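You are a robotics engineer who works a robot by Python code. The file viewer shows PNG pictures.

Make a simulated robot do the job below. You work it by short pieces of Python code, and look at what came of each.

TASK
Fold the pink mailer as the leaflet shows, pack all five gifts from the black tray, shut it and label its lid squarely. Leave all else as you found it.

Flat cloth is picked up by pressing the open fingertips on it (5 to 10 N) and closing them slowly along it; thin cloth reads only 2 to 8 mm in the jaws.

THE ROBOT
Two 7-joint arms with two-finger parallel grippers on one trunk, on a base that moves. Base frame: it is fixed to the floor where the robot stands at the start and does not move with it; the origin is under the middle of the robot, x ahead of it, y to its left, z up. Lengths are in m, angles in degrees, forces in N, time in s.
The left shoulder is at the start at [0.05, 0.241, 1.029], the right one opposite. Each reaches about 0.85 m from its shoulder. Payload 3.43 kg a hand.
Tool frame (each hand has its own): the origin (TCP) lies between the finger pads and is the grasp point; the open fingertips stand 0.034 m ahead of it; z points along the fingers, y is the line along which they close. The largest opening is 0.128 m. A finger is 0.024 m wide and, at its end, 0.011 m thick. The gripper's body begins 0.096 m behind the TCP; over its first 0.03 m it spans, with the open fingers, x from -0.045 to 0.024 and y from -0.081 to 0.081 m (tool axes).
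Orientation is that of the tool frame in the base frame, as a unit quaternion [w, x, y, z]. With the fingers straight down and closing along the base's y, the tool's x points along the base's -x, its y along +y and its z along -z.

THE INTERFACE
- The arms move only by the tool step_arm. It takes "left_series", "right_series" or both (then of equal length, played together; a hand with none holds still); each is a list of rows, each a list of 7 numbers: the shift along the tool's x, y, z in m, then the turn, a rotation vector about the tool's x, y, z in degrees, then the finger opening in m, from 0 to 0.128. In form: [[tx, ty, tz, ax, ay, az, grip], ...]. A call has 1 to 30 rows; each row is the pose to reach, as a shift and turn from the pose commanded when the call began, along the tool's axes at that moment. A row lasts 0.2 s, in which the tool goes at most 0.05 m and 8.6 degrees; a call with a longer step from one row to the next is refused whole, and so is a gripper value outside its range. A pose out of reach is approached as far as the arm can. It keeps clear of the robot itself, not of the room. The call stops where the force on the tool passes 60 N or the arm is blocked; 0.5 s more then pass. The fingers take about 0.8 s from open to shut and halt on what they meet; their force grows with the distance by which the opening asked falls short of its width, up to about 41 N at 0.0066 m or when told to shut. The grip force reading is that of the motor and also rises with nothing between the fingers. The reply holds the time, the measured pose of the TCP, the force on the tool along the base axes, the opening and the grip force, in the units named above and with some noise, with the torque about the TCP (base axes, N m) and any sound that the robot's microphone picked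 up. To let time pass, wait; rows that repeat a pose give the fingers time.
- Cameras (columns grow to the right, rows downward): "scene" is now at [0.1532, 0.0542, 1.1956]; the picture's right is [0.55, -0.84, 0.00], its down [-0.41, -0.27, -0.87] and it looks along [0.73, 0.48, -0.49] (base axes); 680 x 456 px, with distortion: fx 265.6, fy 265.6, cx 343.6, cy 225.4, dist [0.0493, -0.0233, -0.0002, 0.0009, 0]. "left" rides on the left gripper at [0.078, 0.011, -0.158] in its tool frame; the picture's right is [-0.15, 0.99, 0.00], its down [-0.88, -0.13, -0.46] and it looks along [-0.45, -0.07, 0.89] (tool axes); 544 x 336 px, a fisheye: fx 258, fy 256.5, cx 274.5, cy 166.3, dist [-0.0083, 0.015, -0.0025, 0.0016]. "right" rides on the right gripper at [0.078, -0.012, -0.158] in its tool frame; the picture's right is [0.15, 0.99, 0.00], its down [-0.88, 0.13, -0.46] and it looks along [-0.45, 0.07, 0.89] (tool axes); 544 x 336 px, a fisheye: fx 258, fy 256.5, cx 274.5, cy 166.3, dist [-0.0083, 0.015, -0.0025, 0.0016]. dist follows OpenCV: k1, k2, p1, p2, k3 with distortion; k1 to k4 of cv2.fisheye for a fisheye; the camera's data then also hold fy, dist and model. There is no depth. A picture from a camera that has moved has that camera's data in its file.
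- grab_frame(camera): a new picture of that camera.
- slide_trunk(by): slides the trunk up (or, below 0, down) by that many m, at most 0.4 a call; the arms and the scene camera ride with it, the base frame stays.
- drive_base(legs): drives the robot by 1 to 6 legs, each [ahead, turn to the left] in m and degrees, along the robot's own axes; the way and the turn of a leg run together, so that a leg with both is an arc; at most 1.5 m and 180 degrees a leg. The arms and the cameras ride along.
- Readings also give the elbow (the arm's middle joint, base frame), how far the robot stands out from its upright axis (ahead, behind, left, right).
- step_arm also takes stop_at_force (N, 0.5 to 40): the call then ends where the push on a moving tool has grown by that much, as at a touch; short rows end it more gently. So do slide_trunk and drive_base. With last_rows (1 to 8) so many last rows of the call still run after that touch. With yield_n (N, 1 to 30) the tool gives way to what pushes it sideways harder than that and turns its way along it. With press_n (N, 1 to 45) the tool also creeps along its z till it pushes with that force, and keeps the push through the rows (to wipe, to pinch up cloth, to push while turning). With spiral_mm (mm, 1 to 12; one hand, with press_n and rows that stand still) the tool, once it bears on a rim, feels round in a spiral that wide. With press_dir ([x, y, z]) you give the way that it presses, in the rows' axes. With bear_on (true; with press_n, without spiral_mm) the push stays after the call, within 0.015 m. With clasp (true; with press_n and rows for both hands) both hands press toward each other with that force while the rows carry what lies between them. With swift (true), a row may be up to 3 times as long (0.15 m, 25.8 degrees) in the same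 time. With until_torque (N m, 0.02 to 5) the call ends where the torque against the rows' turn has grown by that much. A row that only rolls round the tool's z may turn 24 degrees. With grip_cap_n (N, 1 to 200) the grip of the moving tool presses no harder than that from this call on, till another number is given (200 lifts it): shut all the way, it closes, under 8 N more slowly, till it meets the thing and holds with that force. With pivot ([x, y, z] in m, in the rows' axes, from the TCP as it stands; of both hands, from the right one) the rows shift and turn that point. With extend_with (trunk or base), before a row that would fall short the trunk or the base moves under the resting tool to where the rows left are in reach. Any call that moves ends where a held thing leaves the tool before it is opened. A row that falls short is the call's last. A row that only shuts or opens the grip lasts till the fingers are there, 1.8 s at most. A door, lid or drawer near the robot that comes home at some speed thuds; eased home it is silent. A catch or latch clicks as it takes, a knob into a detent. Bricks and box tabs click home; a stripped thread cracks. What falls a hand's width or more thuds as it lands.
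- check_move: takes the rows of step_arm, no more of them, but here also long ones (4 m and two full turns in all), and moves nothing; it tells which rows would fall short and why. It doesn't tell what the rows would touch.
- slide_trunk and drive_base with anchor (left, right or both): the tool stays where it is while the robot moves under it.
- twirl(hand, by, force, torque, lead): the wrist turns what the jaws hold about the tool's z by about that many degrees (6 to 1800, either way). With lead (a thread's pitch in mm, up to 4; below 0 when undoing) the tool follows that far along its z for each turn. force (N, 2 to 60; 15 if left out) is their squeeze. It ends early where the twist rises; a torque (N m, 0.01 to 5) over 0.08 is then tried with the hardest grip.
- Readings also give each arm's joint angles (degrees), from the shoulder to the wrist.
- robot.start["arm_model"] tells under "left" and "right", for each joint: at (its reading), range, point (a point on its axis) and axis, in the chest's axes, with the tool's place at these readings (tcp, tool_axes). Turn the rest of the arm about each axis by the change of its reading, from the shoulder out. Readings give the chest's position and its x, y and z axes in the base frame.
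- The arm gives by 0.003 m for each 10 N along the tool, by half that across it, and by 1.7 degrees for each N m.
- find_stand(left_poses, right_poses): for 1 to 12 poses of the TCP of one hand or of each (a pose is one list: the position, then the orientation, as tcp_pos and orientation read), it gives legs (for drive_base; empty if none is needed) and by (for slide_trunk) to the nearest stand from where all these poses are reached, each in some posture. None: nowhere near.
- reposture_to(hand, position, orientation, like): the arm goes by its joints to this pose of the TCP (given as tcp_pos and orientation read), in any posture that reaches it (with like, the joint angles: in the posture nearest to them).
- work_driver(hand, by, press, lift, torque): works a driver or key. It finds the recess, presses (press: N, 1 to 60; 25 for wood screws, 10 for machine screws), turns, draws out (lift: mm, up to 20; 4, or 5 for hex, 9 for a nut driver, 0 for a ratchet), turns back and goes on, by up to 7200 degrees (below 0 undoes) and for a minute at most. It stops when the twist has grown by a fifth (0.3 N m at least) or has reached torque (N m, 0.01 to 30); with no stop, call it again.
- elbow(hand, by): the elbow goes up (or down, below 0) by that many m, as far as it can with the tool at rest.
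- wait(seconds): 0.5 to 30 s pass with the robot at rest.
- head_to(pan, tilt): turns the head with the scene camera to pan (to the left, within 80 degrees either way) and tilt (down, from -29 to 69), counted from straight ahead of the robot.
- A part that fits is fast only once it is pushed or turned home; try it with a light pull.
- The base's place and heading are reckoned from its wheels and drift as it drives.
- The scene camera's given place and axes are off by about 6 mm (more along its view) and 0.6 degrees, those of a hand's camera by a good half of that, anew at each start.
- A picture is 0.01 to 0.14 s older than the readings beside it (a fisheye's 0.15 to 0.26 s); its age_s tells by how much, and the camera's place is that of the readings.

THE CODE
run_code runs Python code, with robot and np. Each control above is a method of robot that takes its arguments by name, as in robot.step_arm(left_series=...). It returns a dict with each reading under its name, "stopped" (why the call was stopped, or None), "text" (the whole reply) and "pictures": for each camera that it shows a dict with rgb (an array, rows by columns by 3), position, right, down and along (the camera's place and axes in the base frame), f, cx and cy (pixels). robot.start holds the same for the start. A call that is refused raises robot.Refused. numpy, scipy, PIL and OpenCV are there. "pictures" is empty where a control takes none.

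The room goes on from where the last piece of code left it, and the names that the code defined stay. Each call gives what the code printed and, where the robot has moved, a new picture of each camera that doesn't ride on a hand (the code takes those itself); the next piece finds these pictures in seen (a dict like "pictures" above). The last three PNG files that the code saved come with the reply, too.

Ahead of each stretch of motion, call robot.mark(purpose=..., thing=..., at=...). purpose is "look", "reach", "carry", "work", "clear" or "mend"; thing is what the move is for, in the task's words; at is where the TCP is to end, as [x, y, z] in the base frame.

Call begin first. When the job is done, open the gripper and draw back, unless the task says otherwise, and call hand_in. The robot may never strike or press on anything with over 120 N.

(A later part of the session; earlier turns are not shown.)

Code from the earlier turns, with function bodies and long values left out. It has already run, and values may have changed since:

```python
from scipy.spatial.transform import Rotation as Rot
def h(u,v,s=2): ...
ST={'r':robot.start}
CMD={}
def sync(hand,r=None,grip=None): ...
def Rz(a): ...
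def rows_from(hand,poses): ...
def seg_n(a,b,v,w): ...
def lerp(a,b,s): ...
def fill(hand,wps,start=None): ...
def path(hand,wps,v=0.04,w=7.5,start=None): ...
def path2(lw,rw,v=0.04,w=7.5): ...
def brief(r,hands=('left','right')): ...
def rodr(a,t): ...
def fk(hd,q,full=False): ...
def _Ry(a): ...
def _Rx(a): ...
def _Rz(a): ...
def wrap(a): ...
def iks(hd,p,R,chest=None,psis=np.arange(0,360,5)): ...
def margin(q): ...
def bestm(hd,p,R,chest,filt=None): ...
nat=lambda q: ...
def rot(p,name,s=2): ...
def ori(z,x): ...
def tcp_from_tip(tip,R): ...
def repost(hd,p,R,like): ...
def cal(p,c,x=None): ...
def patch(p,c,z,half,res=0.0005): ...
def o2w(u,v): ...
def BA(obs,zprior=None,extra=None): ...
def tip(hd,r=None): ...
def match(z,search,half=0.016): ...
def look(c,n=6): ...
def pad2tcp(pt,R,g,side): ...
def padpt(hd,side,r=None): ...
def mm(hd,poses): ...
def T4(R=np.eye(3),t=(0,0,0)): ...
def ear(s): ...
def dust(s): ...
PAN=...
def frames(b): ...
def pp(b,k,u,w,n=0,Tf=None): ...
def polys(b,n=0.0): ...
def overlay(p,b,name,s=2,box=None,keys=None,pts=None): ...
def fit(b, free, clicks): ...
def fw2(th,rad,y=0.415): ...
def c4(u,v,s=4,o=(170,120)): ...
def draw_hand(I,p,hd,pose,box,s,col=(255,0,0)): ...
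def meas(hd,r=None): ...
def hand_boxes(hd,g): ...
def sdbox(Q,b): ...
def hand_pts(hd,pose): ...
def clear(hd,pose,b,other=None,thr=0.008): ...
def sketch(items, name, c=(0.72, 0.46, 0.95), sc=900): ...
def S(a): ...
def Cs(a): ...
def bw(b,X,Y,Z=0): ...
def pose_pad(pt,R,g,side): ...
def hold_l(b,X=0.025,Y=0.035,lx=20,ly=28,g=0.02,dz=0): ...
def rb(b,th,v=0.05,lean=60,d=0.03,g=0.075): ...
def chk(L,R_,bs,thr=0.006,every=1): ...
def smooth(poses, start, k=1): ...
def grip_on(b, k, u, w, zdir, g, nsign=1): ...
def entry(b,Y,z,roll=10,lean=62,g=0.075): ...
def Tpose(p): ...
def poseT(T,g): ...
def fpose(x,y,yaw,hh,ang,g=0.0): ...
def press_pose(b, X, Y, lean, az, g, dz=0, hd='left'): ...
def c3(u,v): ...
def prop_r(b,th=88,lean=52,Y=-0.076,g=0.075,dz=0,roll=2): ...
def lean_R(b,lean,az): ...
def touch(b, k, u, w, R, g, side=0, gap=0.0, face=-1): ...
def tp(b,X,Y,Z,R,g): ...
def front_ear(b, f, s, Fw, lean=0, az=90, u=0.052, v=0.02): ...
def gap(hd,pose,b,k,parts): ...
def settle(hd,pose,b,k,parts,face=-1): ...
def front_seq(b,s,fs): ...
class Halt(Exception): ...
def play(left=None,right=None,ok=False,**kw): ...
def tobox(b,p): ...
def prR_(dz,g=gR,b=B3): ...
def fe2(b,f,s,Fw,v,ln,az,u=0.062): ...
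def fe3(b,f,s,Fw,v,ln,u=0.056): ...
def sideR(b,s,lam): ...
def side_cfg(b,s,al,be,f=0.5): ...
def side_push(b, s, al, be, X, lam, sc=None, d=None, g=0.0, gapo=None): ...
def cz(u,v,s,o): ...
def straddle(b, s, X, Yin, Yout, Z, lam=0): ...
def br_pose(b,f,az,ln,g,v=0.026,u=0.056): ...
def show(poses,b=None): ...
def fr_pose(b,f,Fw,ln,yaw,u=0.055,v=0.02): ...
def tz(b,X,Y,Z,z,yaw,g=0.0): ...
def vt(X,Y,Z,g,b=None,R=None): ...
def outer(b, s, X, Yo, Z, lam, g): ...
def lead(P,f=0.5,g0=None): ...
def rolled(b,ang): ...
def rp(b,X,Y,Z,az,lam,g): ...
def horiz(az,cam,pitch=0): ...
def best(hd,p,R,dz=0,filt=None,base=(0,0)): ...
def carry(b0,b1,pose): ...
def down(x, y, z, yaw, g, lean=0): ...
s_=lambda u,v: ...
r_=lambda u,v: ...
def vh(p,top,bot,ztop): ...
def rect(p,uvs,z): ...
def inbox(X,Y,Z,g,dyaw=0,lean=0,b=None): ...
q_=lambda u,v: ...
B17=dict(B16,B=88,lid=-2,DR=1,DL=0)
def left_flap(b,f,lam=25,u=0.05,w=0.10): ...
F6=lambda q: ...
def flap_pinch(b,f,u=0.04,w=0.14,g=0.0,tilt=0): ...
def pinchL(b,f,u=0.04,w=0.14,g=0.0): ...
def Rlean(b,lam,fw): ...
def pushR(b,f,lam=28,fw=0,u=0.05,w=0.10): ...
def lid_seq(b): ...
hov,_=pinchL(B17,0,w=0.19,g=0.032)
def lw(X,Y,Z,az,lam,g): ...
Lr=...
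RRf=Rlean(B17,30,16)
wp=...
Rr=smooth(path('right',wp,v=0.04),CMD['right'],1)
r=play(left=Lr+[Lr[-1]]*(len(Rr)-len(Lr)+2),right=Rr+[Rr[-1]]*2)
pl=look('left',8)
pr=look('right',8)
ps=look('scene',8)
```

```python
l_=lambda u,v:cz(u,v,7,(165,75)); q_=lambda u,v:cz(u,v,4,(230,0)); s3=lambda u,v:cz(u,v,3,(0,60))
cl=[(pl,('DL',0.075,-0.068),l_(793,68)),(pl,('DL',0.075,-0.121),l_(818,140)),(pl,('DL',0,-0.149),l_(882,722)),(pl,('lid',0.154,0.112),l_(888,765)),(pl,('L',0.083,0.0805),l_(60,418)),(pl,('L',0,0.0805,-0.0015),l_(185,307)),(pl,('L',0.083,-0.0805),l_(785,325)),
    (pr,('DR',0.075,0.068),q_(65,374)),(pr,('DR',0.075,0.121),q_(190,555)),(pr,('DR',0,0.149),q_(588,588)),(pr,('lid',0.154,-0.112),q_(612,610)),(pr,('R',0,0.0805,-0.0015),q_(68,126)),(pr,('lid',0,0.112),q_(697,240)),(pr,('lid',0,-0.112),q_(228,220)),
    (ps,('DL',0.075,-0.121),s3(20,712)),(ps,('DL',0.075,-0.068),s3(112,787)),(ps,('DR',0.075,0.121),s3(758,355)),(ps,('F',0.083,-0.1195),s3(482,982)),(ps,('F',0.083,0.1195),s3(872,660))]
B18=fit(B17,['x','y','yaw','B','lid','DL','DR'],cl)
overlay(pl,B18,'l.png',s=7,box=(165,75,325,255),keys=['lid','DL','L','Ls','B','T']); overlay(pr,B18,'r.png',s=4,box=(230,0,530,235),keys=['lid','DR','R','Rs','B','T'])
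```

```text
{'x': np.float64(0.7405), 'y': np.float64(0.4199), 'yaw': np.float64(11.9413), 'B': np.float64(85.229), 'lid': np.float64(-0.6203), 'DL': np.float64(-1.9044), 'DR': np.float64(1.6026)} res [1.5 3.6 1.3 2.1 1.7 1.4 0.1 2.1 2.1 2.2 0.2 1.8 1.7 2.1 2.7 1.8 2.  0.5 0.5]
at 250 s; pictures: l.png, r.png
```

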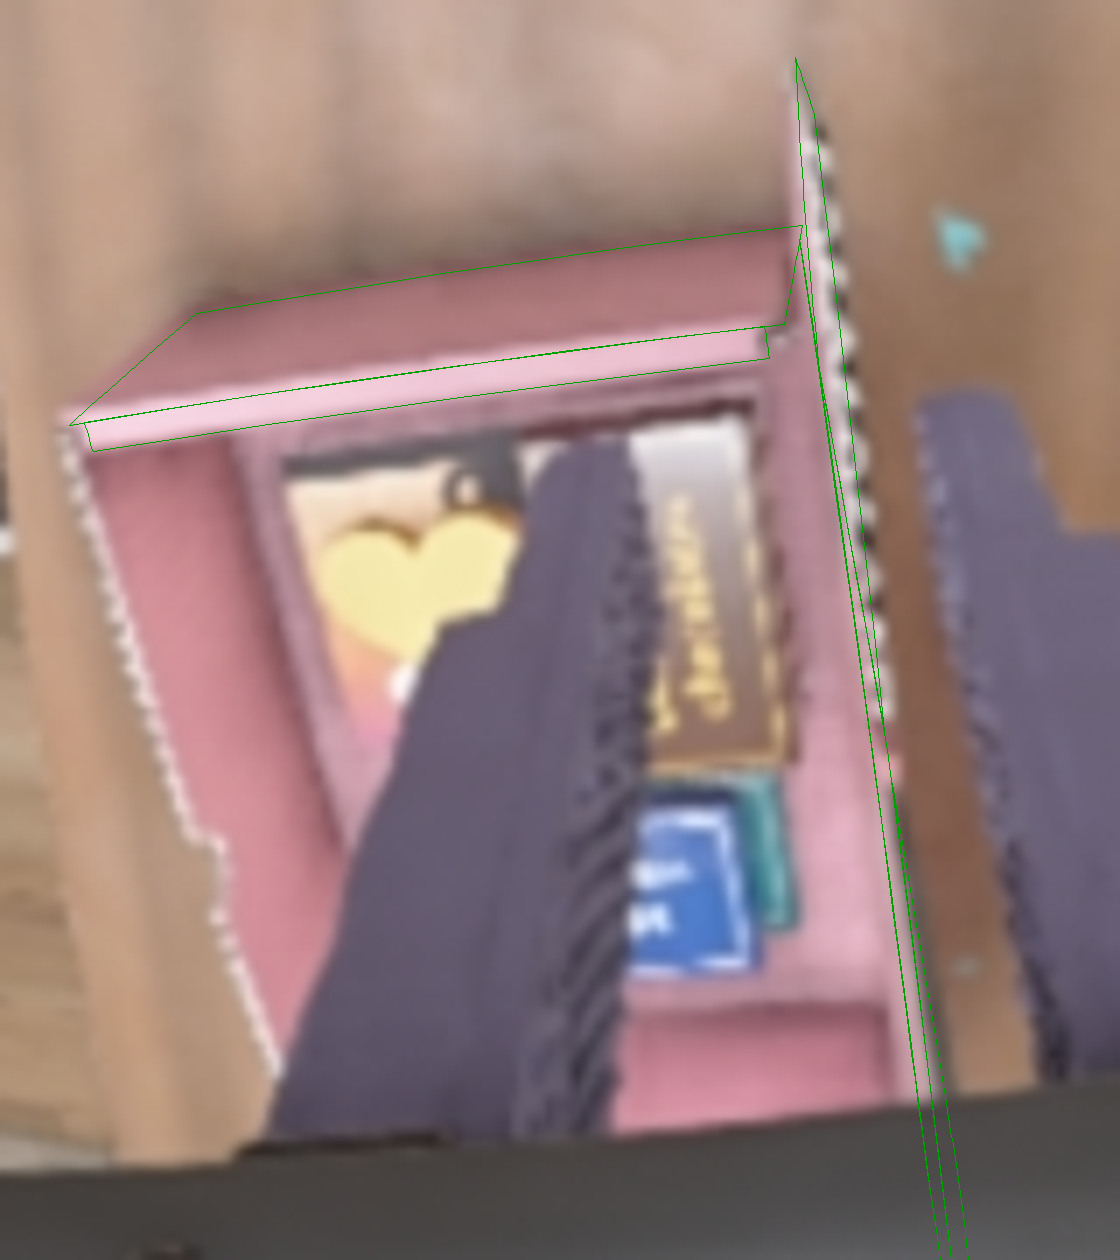

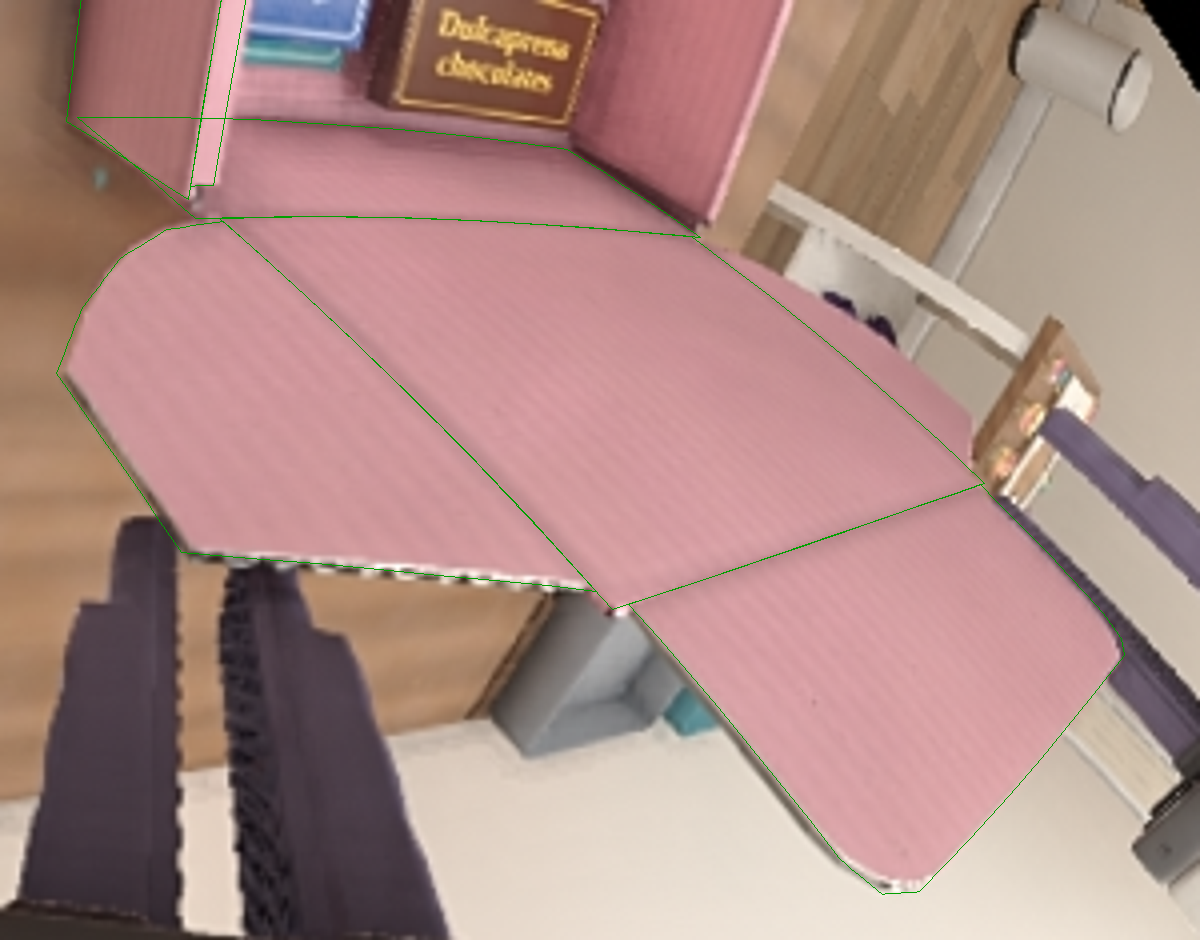

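```python
sync('left',ST['r'],grip=0.032)
P=[pinchL(B18,B18['DL'],w=w,g=0.032)[0] for w in (0.18,0.16,0.145,0.139)]
robot.mark(purpose='reach',thing='left dust flap of the lid',at=[float(v) for v in P[-1][0]])
r=play(left=P+[P[-1]])
assert abs(r['left_force'][2])<4
c=CMD['left']
r=play(left=[(c[0],c[1],0.0)],grip_cap_n=20); brief(r,('right',))
r=robot.wait(seconds=0.5); ST['r']=r
pl=look('left',8); ps=look('scene',8)
overlay(pl,B18,'l.png',s=4,box=(140,50,380,255),keys=['lid','DL','L','Ls','B','T']); overlay(ps,B18,'s.png',s=3,box=(0,60,400,420))
T=frames(B18)['DL']; print('tcp in flap',np.round((np.linalg.inv(T)@np.r_[r['left_tcp_pos'],1])[:3]*1000,1))
```

```text
left pos [0.805  0.5907 1.0712] F [-0.5, -0.1, -0.2] T [0.04, 0.04, 0.01] w 0.032 ff 0.0 err [-2.5  1.3 -1.3] 0.4
  > left joints allow a turn about the tool's z of: [130.0, -210.0]
  > stops so far: 1, the hardest at 63 N
  left pos [0.806  0.5917 1.07  ] F [1.0, 1.2, -0.5] T [-0.03, -0.07, 0.04] w 0.0016 ff 40.9 err [-1.5  2.3 -2.5] 0.6
  > left_mean force: [-0.05, -0.14, 0.2]
  > right_mean force: [0.15, 0.02, 0.03]
  > left joints allow a turn about the tool's z of: [130.0, -210.0]
  > stops so far: 1, the hardest at 63 N
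  right pos [0.8916 0.2667 1.0601] F [-0.5, 0.5, -0.6] T [0.02, -0.04, -0.04] w 0.0 ff 32.2 err [0.1 0.  0. ] 0.0
  > left_mean force: [-0.05, -0.14, 0.2]
  > right_mean force: [0.15, 0.02, 0.03]
  > left joints allow a turn about the tool's z of: [130.0, -210.0]
  > stops so far: 1, the hardest at 63 N
tcp in flap [  42.6 -136.5    0.7]
at 253 s; pictures: scene, l.png, s.png
```

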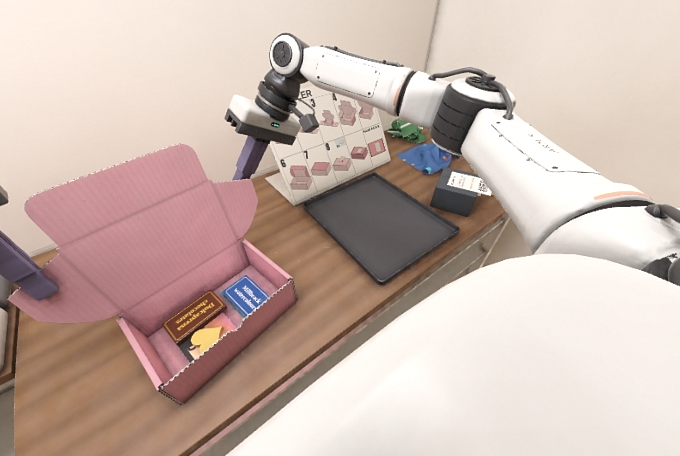

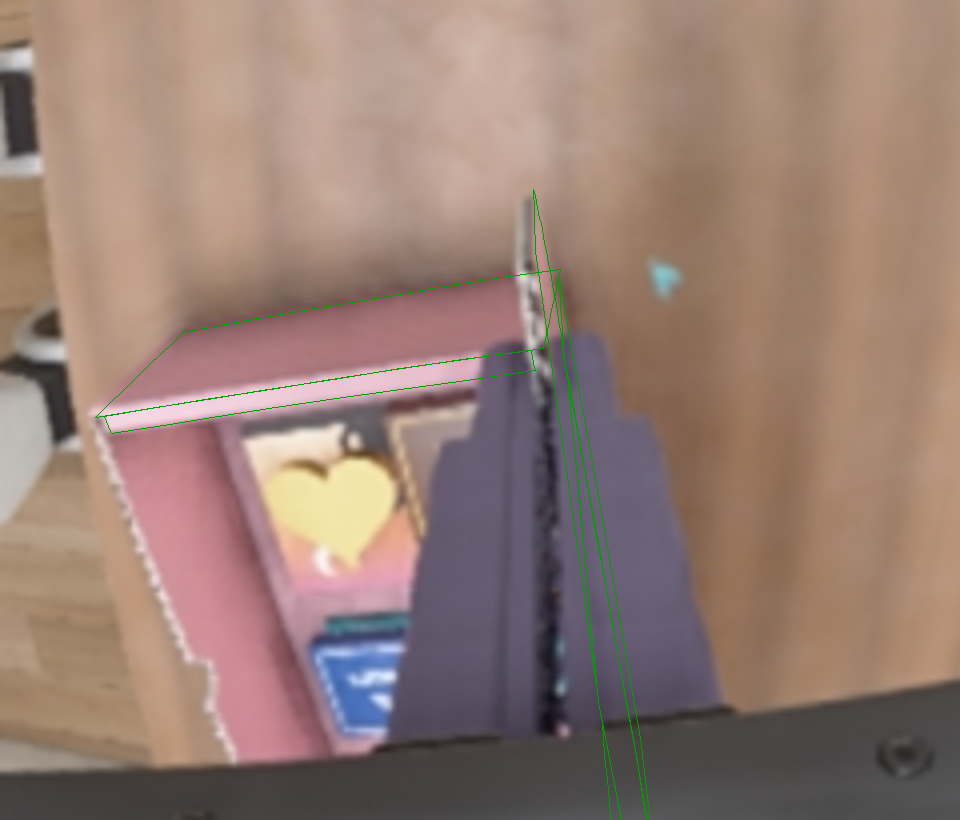

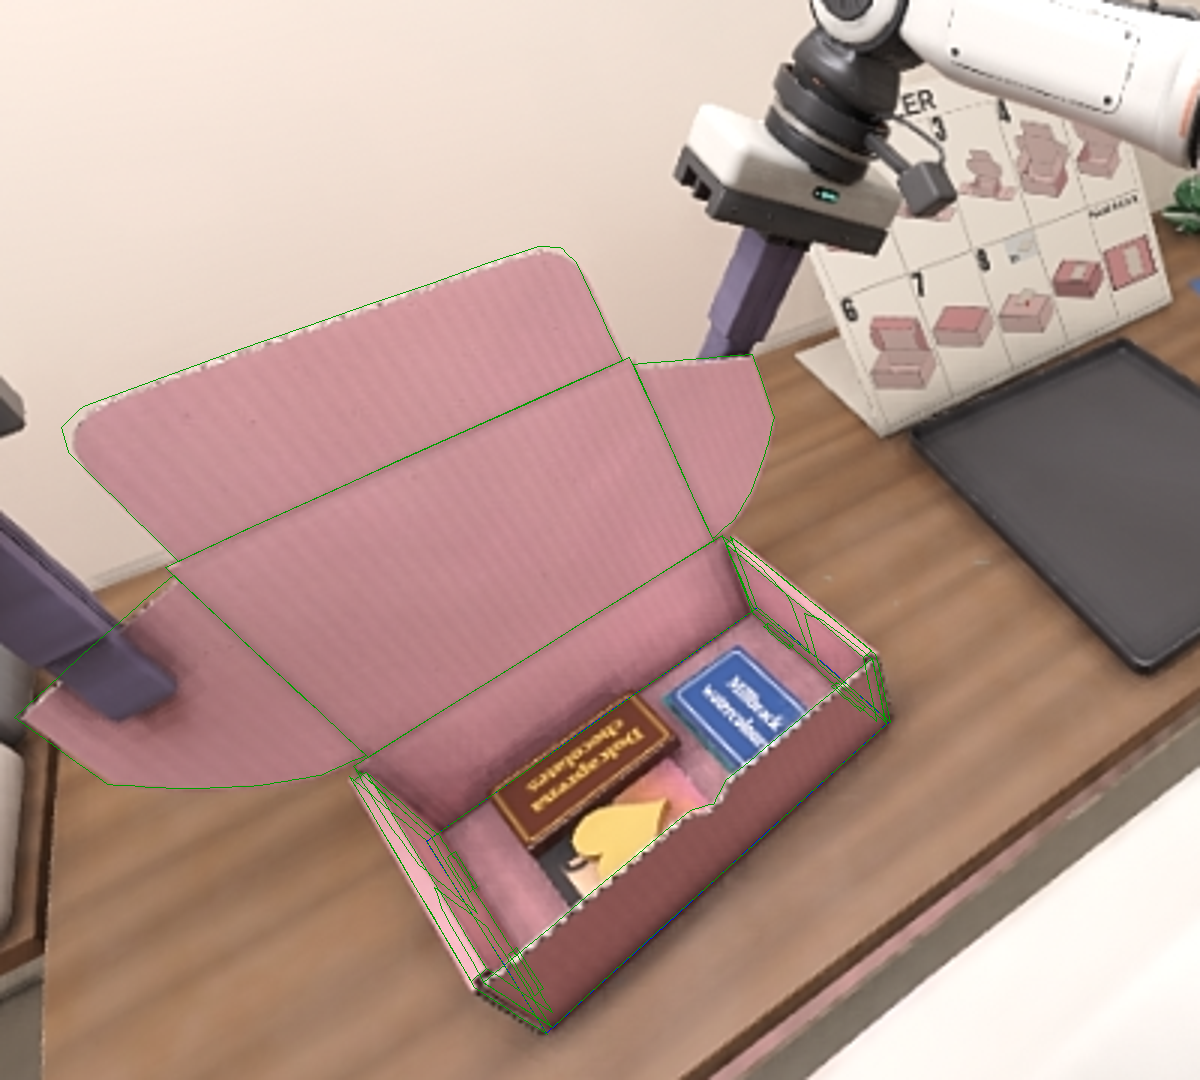

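```python
import inspect
ps=look('scene'); pl=look('left'); pr=look('right')
overlay(ps,B18,'s.png',2); overlay(pl,B18,'l.png',2); overlay(pr,B18,'r.png',2)
```

```text
at 253 s; pictures: s.png, l.png, r.png
```

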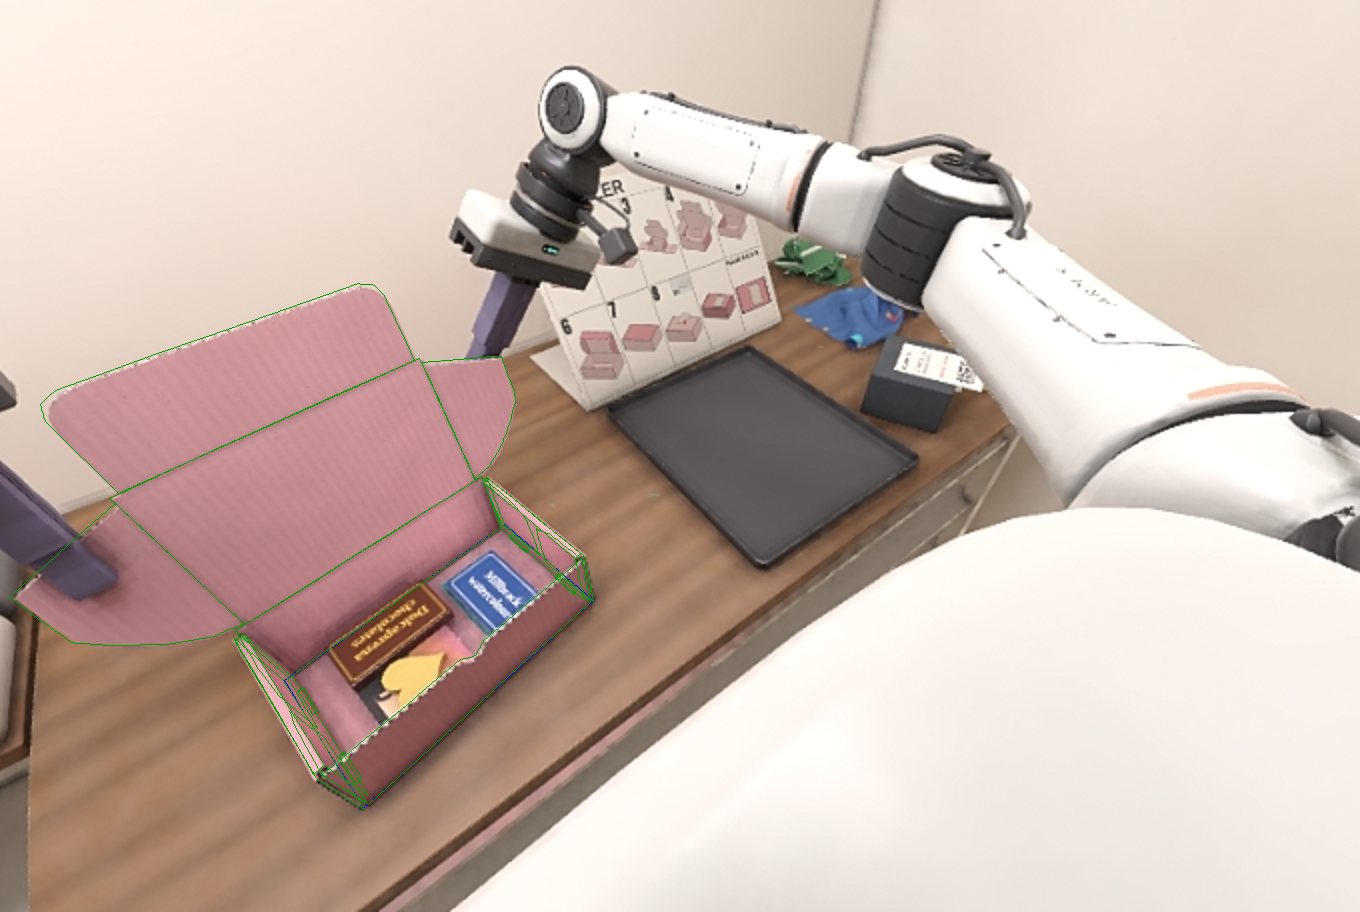

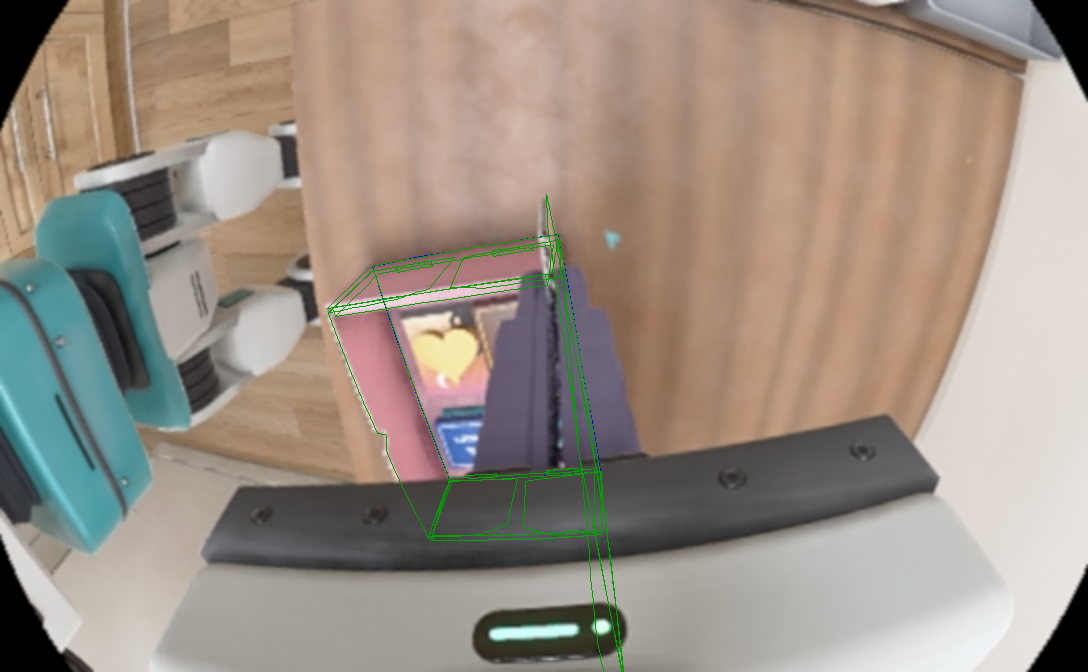

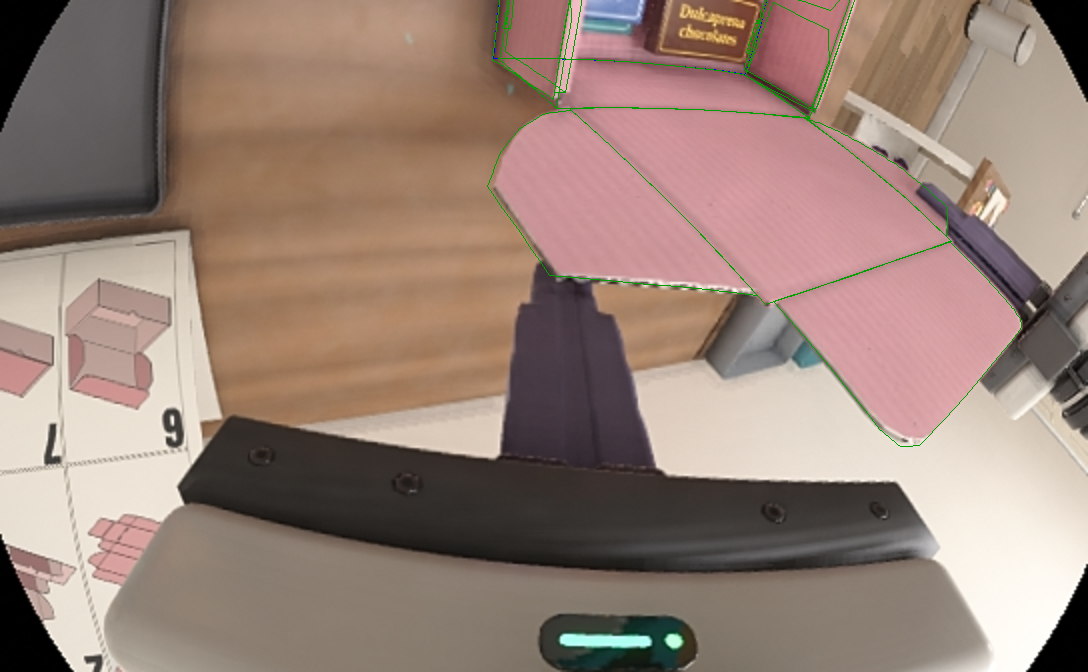

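```python
sync('left',ST['r'],grip=0.0)
UL,WL=0.0426,0.1365
b=B18
p0,_=pinchL(b,b['DL'],UL,WL)
print('start diff',np.round((p0[0]-CMD['left'][0])*1000,1),np.round(Rot.from_matrix(CMD['left'][1].T@p0[1]).as_rotvec(degrees=True),1))
nL=13; n=17
fl=np.r_[np.linspace(b['DL'],94,nL+1)[1:],[94]*(n-nL)]
fr=np.r_[[-14,-6],np.linspace(1,99,n-2)]
Bs=np.interp(np.arange(n),[0,n-1],[b['B'],88.0])
cf=[dict(b,DL=a,DR=c,B=B_) for a,c,B_ in zip(fl,fr,Bs)]
Lr=[pinchL(c,c['DL'],UL,WL)[0] for c in cf]
Rr=[pushR(c,c['DR'],lam=float(np.interp(c['DR'],[0,99],[30,25])),fw=float(np.interp(c['DR'],[0,70],[16,0])),u=float(np.interp(c['DR'],[0,99],[0.062,0.05])),w=0.10) for c in cf]
show([CMD['right']]+Rr,b)
cf2=[dict(c,DR=max(c['DR'],b['DR'])) for c in cf]
for i in range(n):
    print(i,round(fl[i]),round(fr[i]),{k:v for k,v in clear('left',Lr[i],cf2[i],Rr[i],0.008).items() if '/DL' not in k},clear('right',Rr[i],cf2[i],None,0.008))
print(robot.check_move(left_series=rows_from('left',Lr),right_series=rows_from('right',Rr))['text'])
print(mm('left',Lr),mm('right',Rr))
```

```text
start diff [ 0.7  0.1 -0. ] [ 0.1  0.3 -0.2]
 tip [ 125. -165.  180.] z [ 0.28  0.48 -0.83] x [-0.96  0.14 -0.24] g 0.0
 tip [ 138. -165.  178.] z [ 0.28  0.48 -0.83] x [-0.96  0.14 -0.24] g 0.0
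 tip [ 126. -171.  179.] z [ 0.28  0.48 -0.83] x [-0.96  0.14 -0.24] g 0.0
 tip [ 116. -174.  180.] z [ 0.27  0.48 -0.83] x [-0.96  0.14 -0.24] g 0.0
 tip [ 106. -175.  181.] z [ 0.24  0.48 -0.84] x [-0.97  0.12 -0.21] g 0.0
 tip [  96. -175.  182.] z [ 0.22  0.48 -0.85] x [-0.98  0.11 -0.19] g 0.0
 tip [  87. -174.  183.] z [ 0.19  0.47 -0.86] x [-0.98  0.09 -0.17] g 0.0
 tip [  78. -171.  184.] z [ 0.16  0.47 -0.87] x [-0.99  0.08 -0.14] g 0.0
 tip [  71. -168.  184.] z [ 0.14  0.47 -0.87] x [-0.99  0.06 -0.12] g 0.0
 tip [  64. -164.  185.] z [ 0.11  0.46 -0.88] x [-0.99  0.05 -0.1 ] g 0.0
 tip [  58. -160.  185.] z [ 0.08  0.46 -0.88] x [-1.    0.04 -0.07] g 0.0
 tip [  52. -155.  185.] z [ 0.05  0.46 -0.89] x [-1.    0.02 -0.05] g 0.0
 tip [  47. -149.  185.] z [ 0.02  0.45 -0.89] x [-1.    0.01 -0.02] g 0.0
 tip [  43. -142.  185.] z [-0.    0.44 -0.9 ] x [-1. -0.  0.] g 0.0
 tip [  40. -135.  185.] z [-0.    0.44 -0.9 ] x [-1. -0.  0.] g 0.0
 tip [  37. -128.  185.] z [ 0.    0.43 -0.9 ] x [-1. -0.  0.] g 0.0
 tip [  36. -122.  185.] z [-0.    0.43 -0.9 ] x [-1. -0.  0.] g 0.0
 tip [  35. -117.  185.] z [-0.    0.42 -0.91] x [-1. -0.  0.] g 0.0
0 5 -14 {} {}
1 13 -6 {} {}
2 20 1 {} {'f+1/DR': 0.7, 'f+2/DR': 1.8, 'f-1/DR': 0.8, 'f-2/DR': 1.8}
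3 28 8 {} {'f+1/DR': -0.0, 'f+2/DR': 3.4, 'f-1/DR': 1.7, 'f-2/DR': 3.7}
4 35 15 {} {'f+1/DR': -0.0, 'f+2/DR': 4.8, 'f-1/DR': 2.8, 'f-2/DR': 5.5}
5 42 22 {} {'f+1/DR': -0.0, 'f+2/DR': 6.3, 'f-1/DR': 4.1, 'f-2/DR': 7.3}
6 50 29 {} {'f+1/DR': 0.0, 'f+2/DR': 7.7, 'f-1/DR': 4.8}
7 57 36 {} {'f+1/DR': 0.0, 'f-1/DR': 5.6}
8 64 43 {} {'f+1/DR': 0.0, 'f-1/DR': 5.7}
9 72 50 {'block/T': 7.2} {'f+1/DR': 0.0, 'f-1/DR': 6.9}
10 79 57 {'block/T': 6.6} {'f+1/DR': 0.0, 'f-1/DR': 7.7}
11 87 64 {'block/T': 6.5} {'f+1/DR': 0.0}
12 94 71 {'block/T': 6.5} {'f+1/DR': 0.0}
13 94 78 {'block/T': 6.5} {'f+1/DR': 0.0}
14 94 85 {'block/T': 6.5} {'f+1/DR': 0.0}
15 94 92 {'block/T': 6.5} {'f+1/DR': 0.0}
16 94 99 {'block/T': 6.5} {'f+1/DR': 0.0}
every row is in reach
[26, 27, 27, 28, 28, 28, 29, 29, 29, 29, 29, 29, 28, 29, 29, 29, 29] [42, 42, 42, 42, 41, 40, 38, 36, 35, 33, 34, 34, 33, 34, 34, 34, 35]
at 253 s; pictures: scene
```

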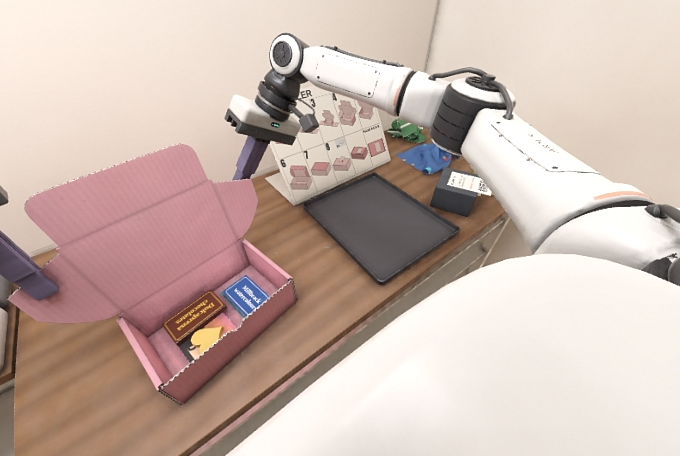

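```python
Rr[0]=lerp(CMD['right'],Rr[2],1/3); Rr[1]=lerp(CMD['right'],Rr[2],2/3)
robot.mark(purpose='work',thing='dust flaps of the pink mailer',at=[float(v) for v in Lr[-1][0]])
r=play(left=Lr+[Lr[-1]]*2,right=Rr+[Rr[-1]]*2); brief(r)
B19=cf[-1]
ps=look('scene'); pl=look('left'); pr=look('right')
overlay(ps,B19,'s.png',3,box=(0,100,400,440)); overlay(pl,B19,'l.png',2); overlay(pr,B19,'r.png',2)
```

```text
left pos [0.7635 0.535  1.0725] F [-1.3, 1.0, -0.1] T [0.41, -0.06, -0.08] w 0.002 ff 21.4 err [ 0.5 -1.1 -0.2] 0.4
  right pos [0.8019 0.2996 1.0694] F [0.9, -1.7, -0.2] T [0.0, 0.0, 0.0] w 0.0 ff 31.6 err [-0.5  0.7  1.9] 0.3
  > left_mean force: [-0.48, 0.31, 0.13]
  > right_mean force: [0.7, -0.81, -0.01]
  > left joints allow a turn about the tool's z of: [240.0, -100.0]
  > right joints allow a turn about the tool's z of: [150.0, -200.0]
  > stops so far: 1, the hardest at 63 N
  left pos [0.7635 0.535  1.0725] F [-1.3, 1.0, -0.1] T [0.41, -0.06, -0.08] w 0.002 ff 21.4 err [ 0.5 -1.1 -0.2] 0.4
  right pos [0.8019 0.2996 1.0694] F [0.9, -1.7, -0.2] T [0.0, 0.0, 0.0] w 0.0 ff 31.6 err [-0.5  0.7  1.9] 0.3
  > left_mean force: [-0.48, 0.31, 0.13]
  > right_mean force: [0.7, -0.81, -0.01]
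  > left joints allow a turn about the tool's z of: [240.0, -100.0]
  > right joints allow a turn about the tool's z of: [150.0, -200.0]
  > stops so far: 1, the hardest at 63 N
at 257 s; pictures: scene, s.png, l.png, r.png
```

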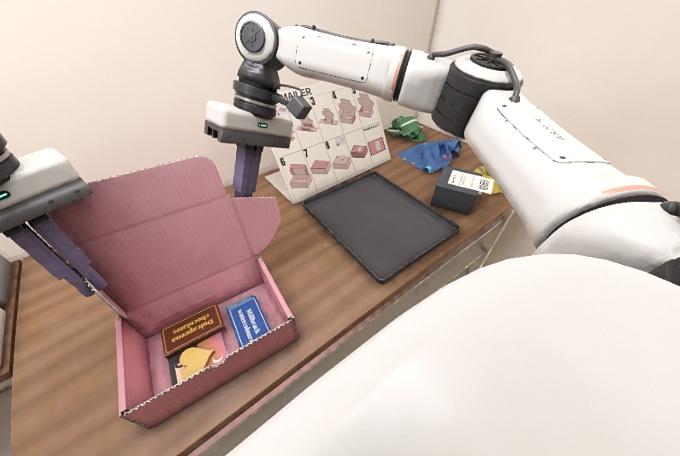

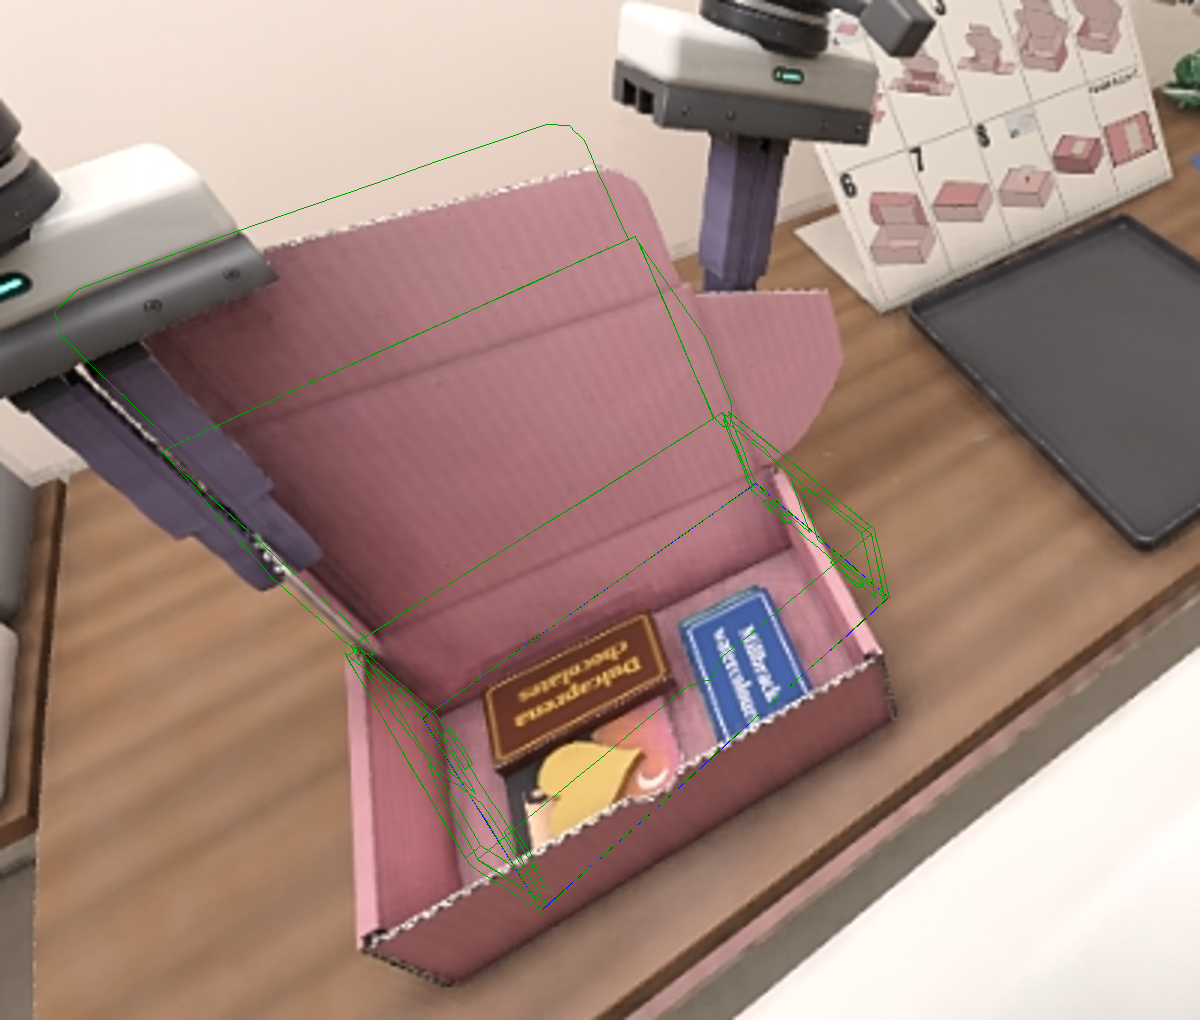

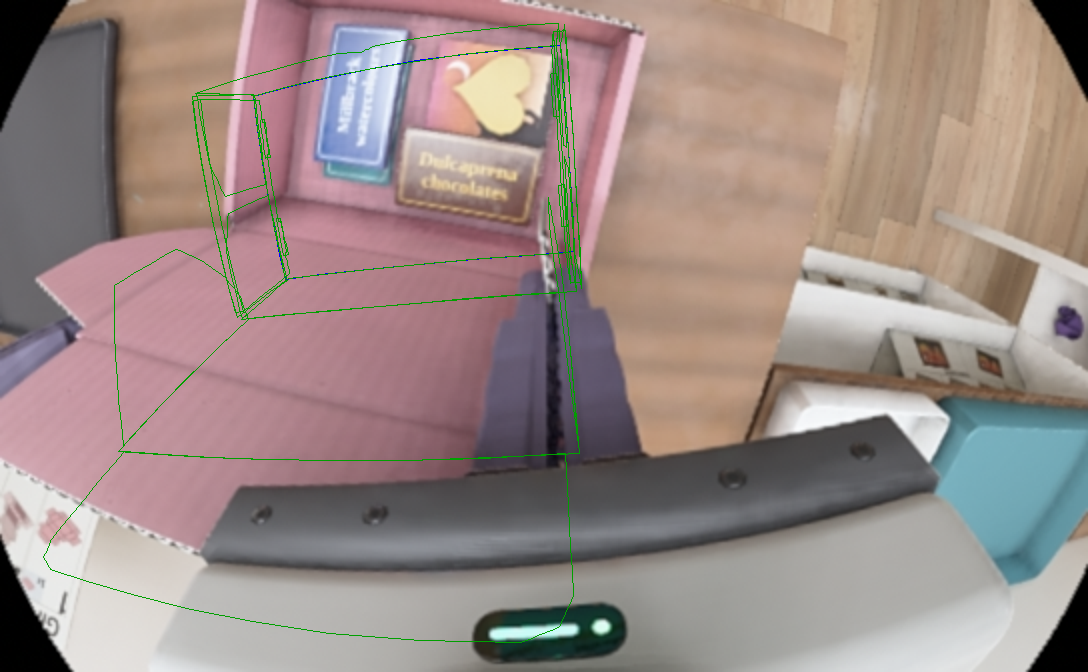

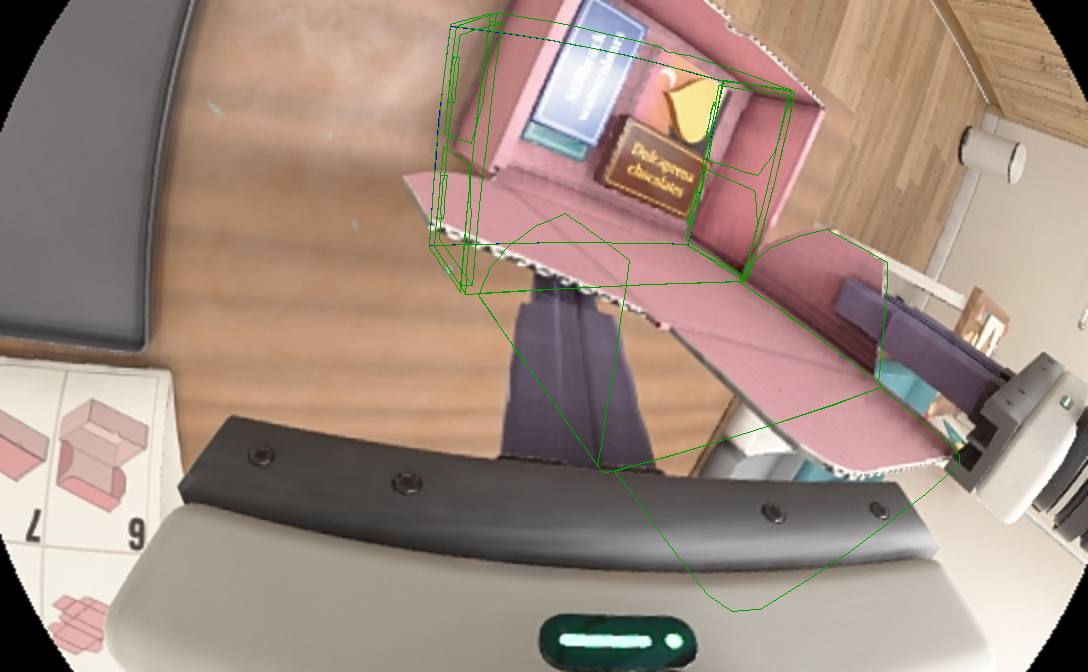

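```python
for k in ('F','B','lid','DL','DR','T','Ls','Rs','R'):
    print(k,PAN[k][:3],np.round(np.array(PAN[k][3]),4).tolist())
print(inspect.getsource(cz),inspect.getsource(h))
bb=dict(B19); 
# rotate about left hinge
hp=pp(B19,'DL',0,-0.1365)
def spin(b,dy,about):
    c=dict(b); v=Rz(dy)@(np.array([b['x'],b['y'],0])-np.array([about[0],about[1],0])); c['x']=about[0]+v[0]; c['y']=about[1]+v[1]; c['yaw']=b['yaw']+dy; return c
bb=spin(B19,-18,hp); bb['DL']=112; bb['DR']=20
overlay(ps,bb,'s.png',3,box=(0,100,400,440)); overlay(pl,bb,'l.png',2); overlay(pr,bb,'r.png',2)
```

```text
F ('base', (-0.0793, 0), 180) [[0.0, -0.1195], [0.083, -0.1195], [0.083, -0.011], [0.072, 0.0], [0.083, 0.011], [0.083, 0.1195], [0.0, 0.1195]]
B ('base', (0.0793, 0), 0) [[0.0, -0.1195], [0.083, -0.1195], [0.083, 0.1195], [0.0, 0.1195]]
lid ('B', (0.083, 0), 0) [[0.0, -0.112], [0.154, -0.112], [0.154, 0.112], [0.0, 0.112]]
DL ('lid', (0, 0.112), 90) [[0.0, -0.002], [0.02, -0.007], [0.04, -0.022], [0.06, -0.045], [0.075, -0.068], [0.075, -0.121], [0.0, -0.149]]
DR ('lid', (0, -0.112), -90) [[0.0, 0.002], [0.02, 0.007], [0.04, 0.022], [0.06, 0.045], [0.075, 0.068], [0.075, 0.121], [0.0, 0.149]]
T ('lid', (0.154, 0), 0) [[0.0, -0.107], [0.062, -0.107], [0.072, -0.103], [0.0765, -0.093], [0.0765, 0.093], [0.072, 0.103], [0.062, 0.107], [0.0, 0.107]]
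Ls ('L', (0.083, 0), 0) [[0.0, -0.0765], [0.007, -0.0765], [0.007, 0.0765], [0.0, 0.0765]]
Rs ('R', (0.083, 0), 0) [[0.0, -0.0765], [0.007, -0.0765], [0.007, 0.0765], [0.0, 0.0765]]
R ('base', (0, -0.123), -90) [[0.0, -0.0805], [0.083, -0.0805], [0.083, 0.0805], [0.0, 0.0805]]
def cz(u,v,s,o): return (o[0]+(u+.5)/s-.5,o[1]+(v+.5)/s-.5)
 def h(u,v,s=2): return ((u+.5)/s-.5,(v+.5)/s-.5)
at 257 s; pictures: s.png, l.png, r.png
```

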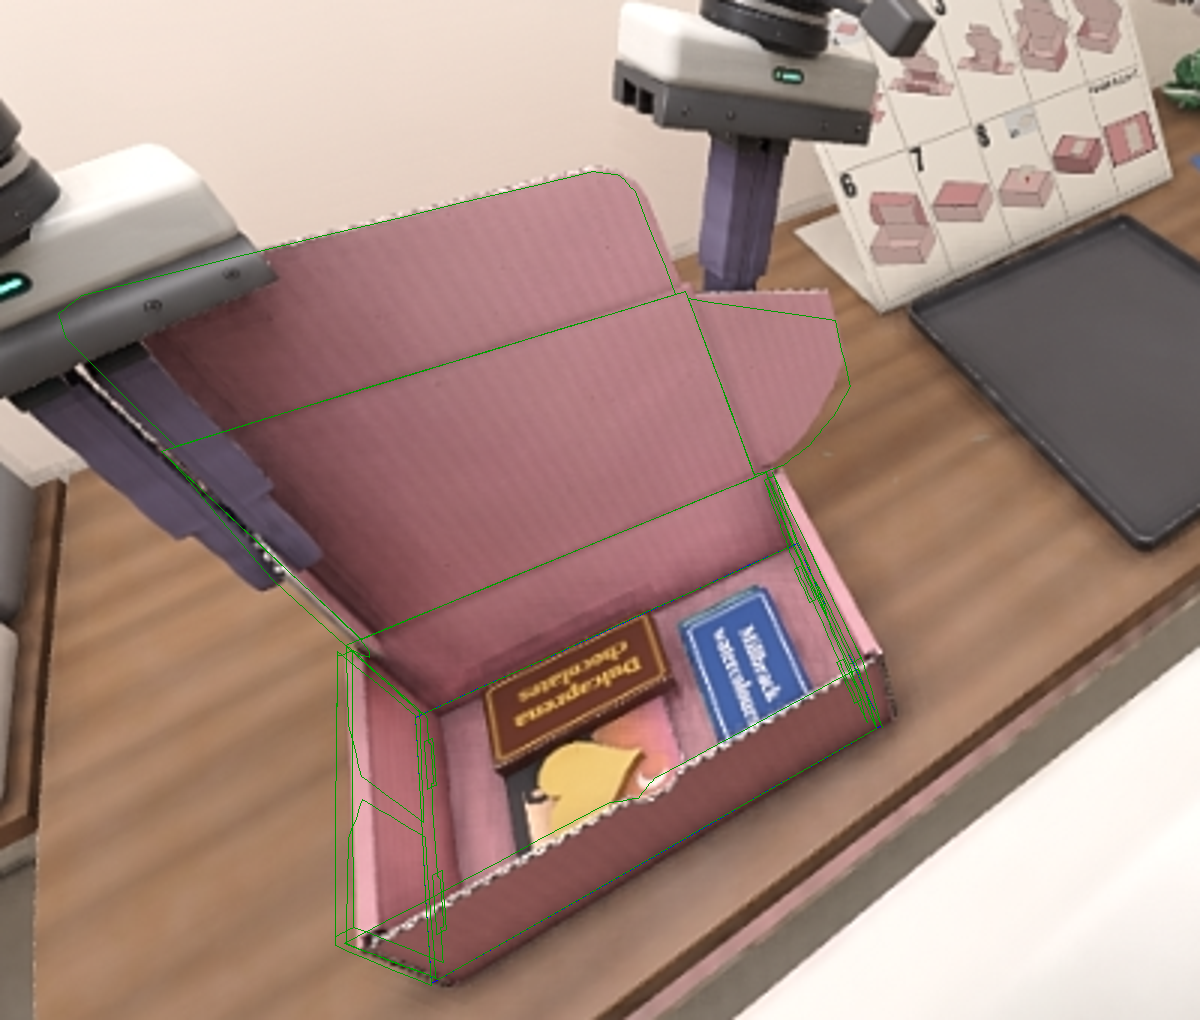

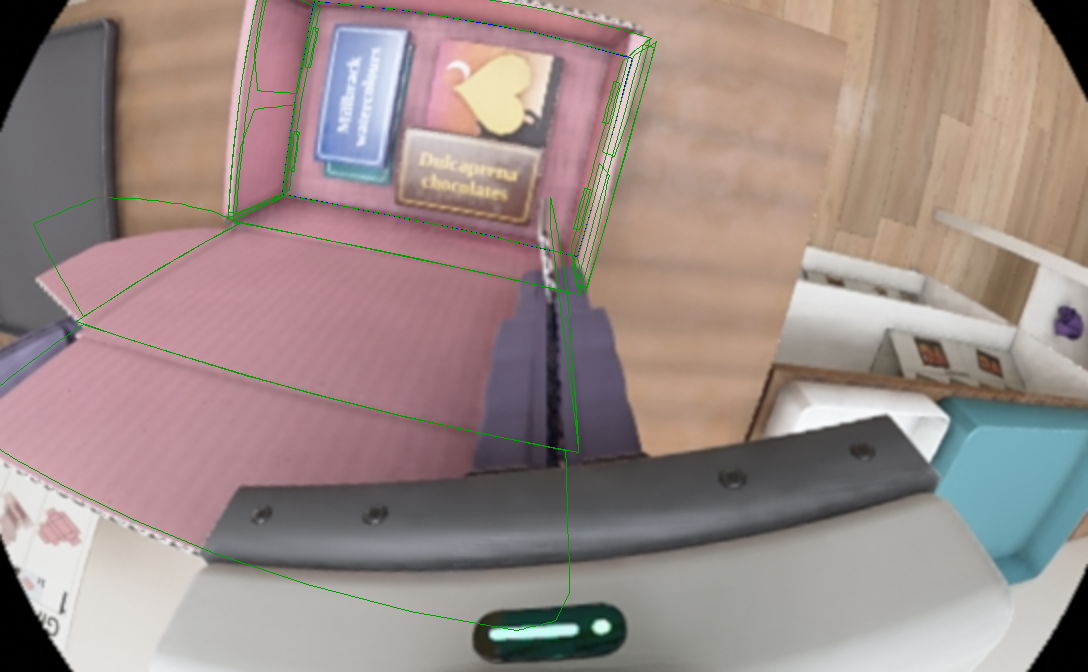

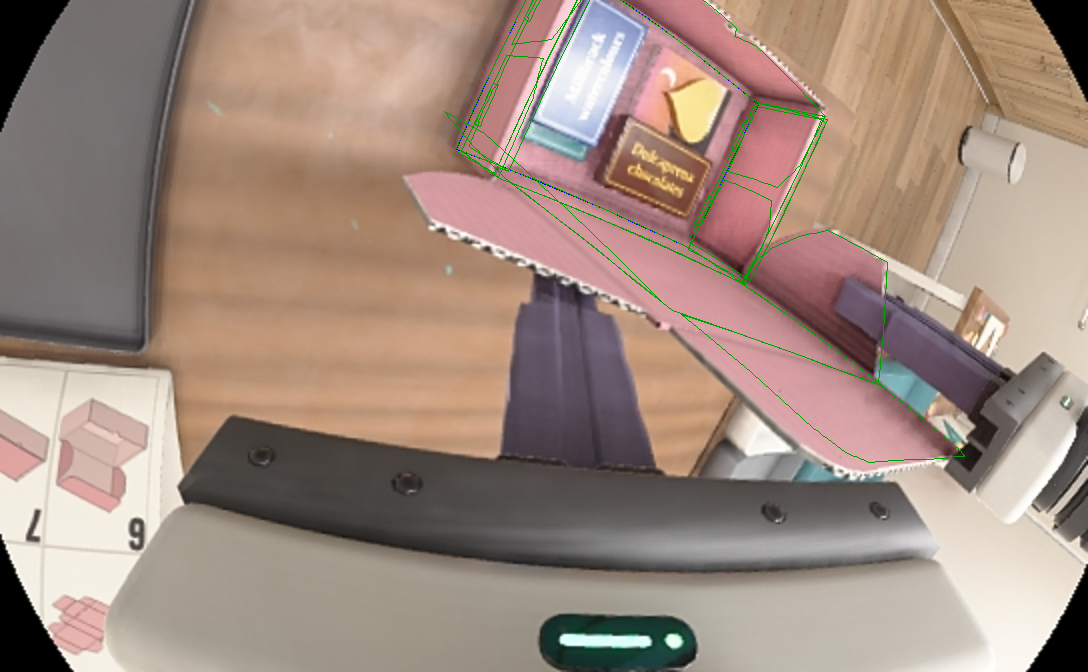

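```python
o=(0,100)
cl=[(ps,('F',0.083,-0.1195),cz(366,941,3,o)),(ps,('F',0.083,0.1195),cz(880,657,3,o)),(ps,('F',0.0,0.1195),cz(895,715,3,o)),(ps,('F',0,-0.1195),cz(448,982,3,o)),
    (ps,('DR',0.075,0.121),cz(829,291,3,o)),(ps,('DR',0.075,0.068),cz(843,357,3,o)),(ps,('lid',0.154,-0.112),cz(690,285,3,o)),
    (pl,('DR',0.075,0.121),h(37,279)),(pl,('F',0.083,-0.1195),h(641,32)),(pl,('lid',0.154,-0.112),h(77,336)),
    (pr,('DR',0.075,0.121),h(431,226)),(pr,('DR',0.075,0.068),h(404,178)),(pr,('lid',0.154,-0.112),h(662,326)),(pr,('F',0.083,-0.1195),h(820,104)),
    (pr,('DL',0.075,-0.121),h(886,263)),(pr,('DL',0.075,-0.068),h(830,230))]
B20=fit(bb,['x','y','yaw','B','lid','DL','DR'],cl)
B20b=fit(bb,['x','y','yaw','B','lid','DL','DR','roll'],cl)
T=frames(B20)['DL']; print('left tcp in flap',np.round(np.linalg.inv(T)@np.r_[ST['r']['left_tcp_pos'],1],4))
print('right tip in DR',np.round(np.linalg.inv(frames(B20)['DR'])@np.r_[tip('right'),1],4))
overlay(ps,B20,'s.png',3,box=(0,100,400,440)); overlay(pl,B20,'l.png',2); overlay(pr,B20,'r.png',2)
```

```text
{'x': np.float64(0.7041), 'y': np.float64(0.442), 'yaw': np.float64(-4.1055), 'B': np.float64(89.2622), 'lid': np.float64(-3.5541), 'DL': np.float64(113.4314), 'DR': np.float64(1.3723)} res [1.4 4.6 4.1 2.2 1.7 0.8 2.3 0.8 1.5 0.8 1.9 1.  1.1 3.4 1.  1.9]
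{'x': np.float64(0.7036), 'y': np.float64(0.4411), 'yaw': np.float64(-4.334), 'B': np.float64(88.9645), 'lid': np.float64(-3.3751), 'DL': np.float64(112.524), 'DR': np.float64(1.1949), 'roll': np.float64(-0.3353)} res [1.1 4.4 3.7 2.9 1.7 0.7 2.4 1.4 1.4 0.4 1.5 1.  1.4 3.2 0.9 1.7]
left tcp in flap [ 0.0408 -0.1355 -0.0014  1.    ]
right tip in DR [ 0.0087  0.1056 -0.0159  1.    ]
at 257 s; pictures: s.png, l.png, r.png
```

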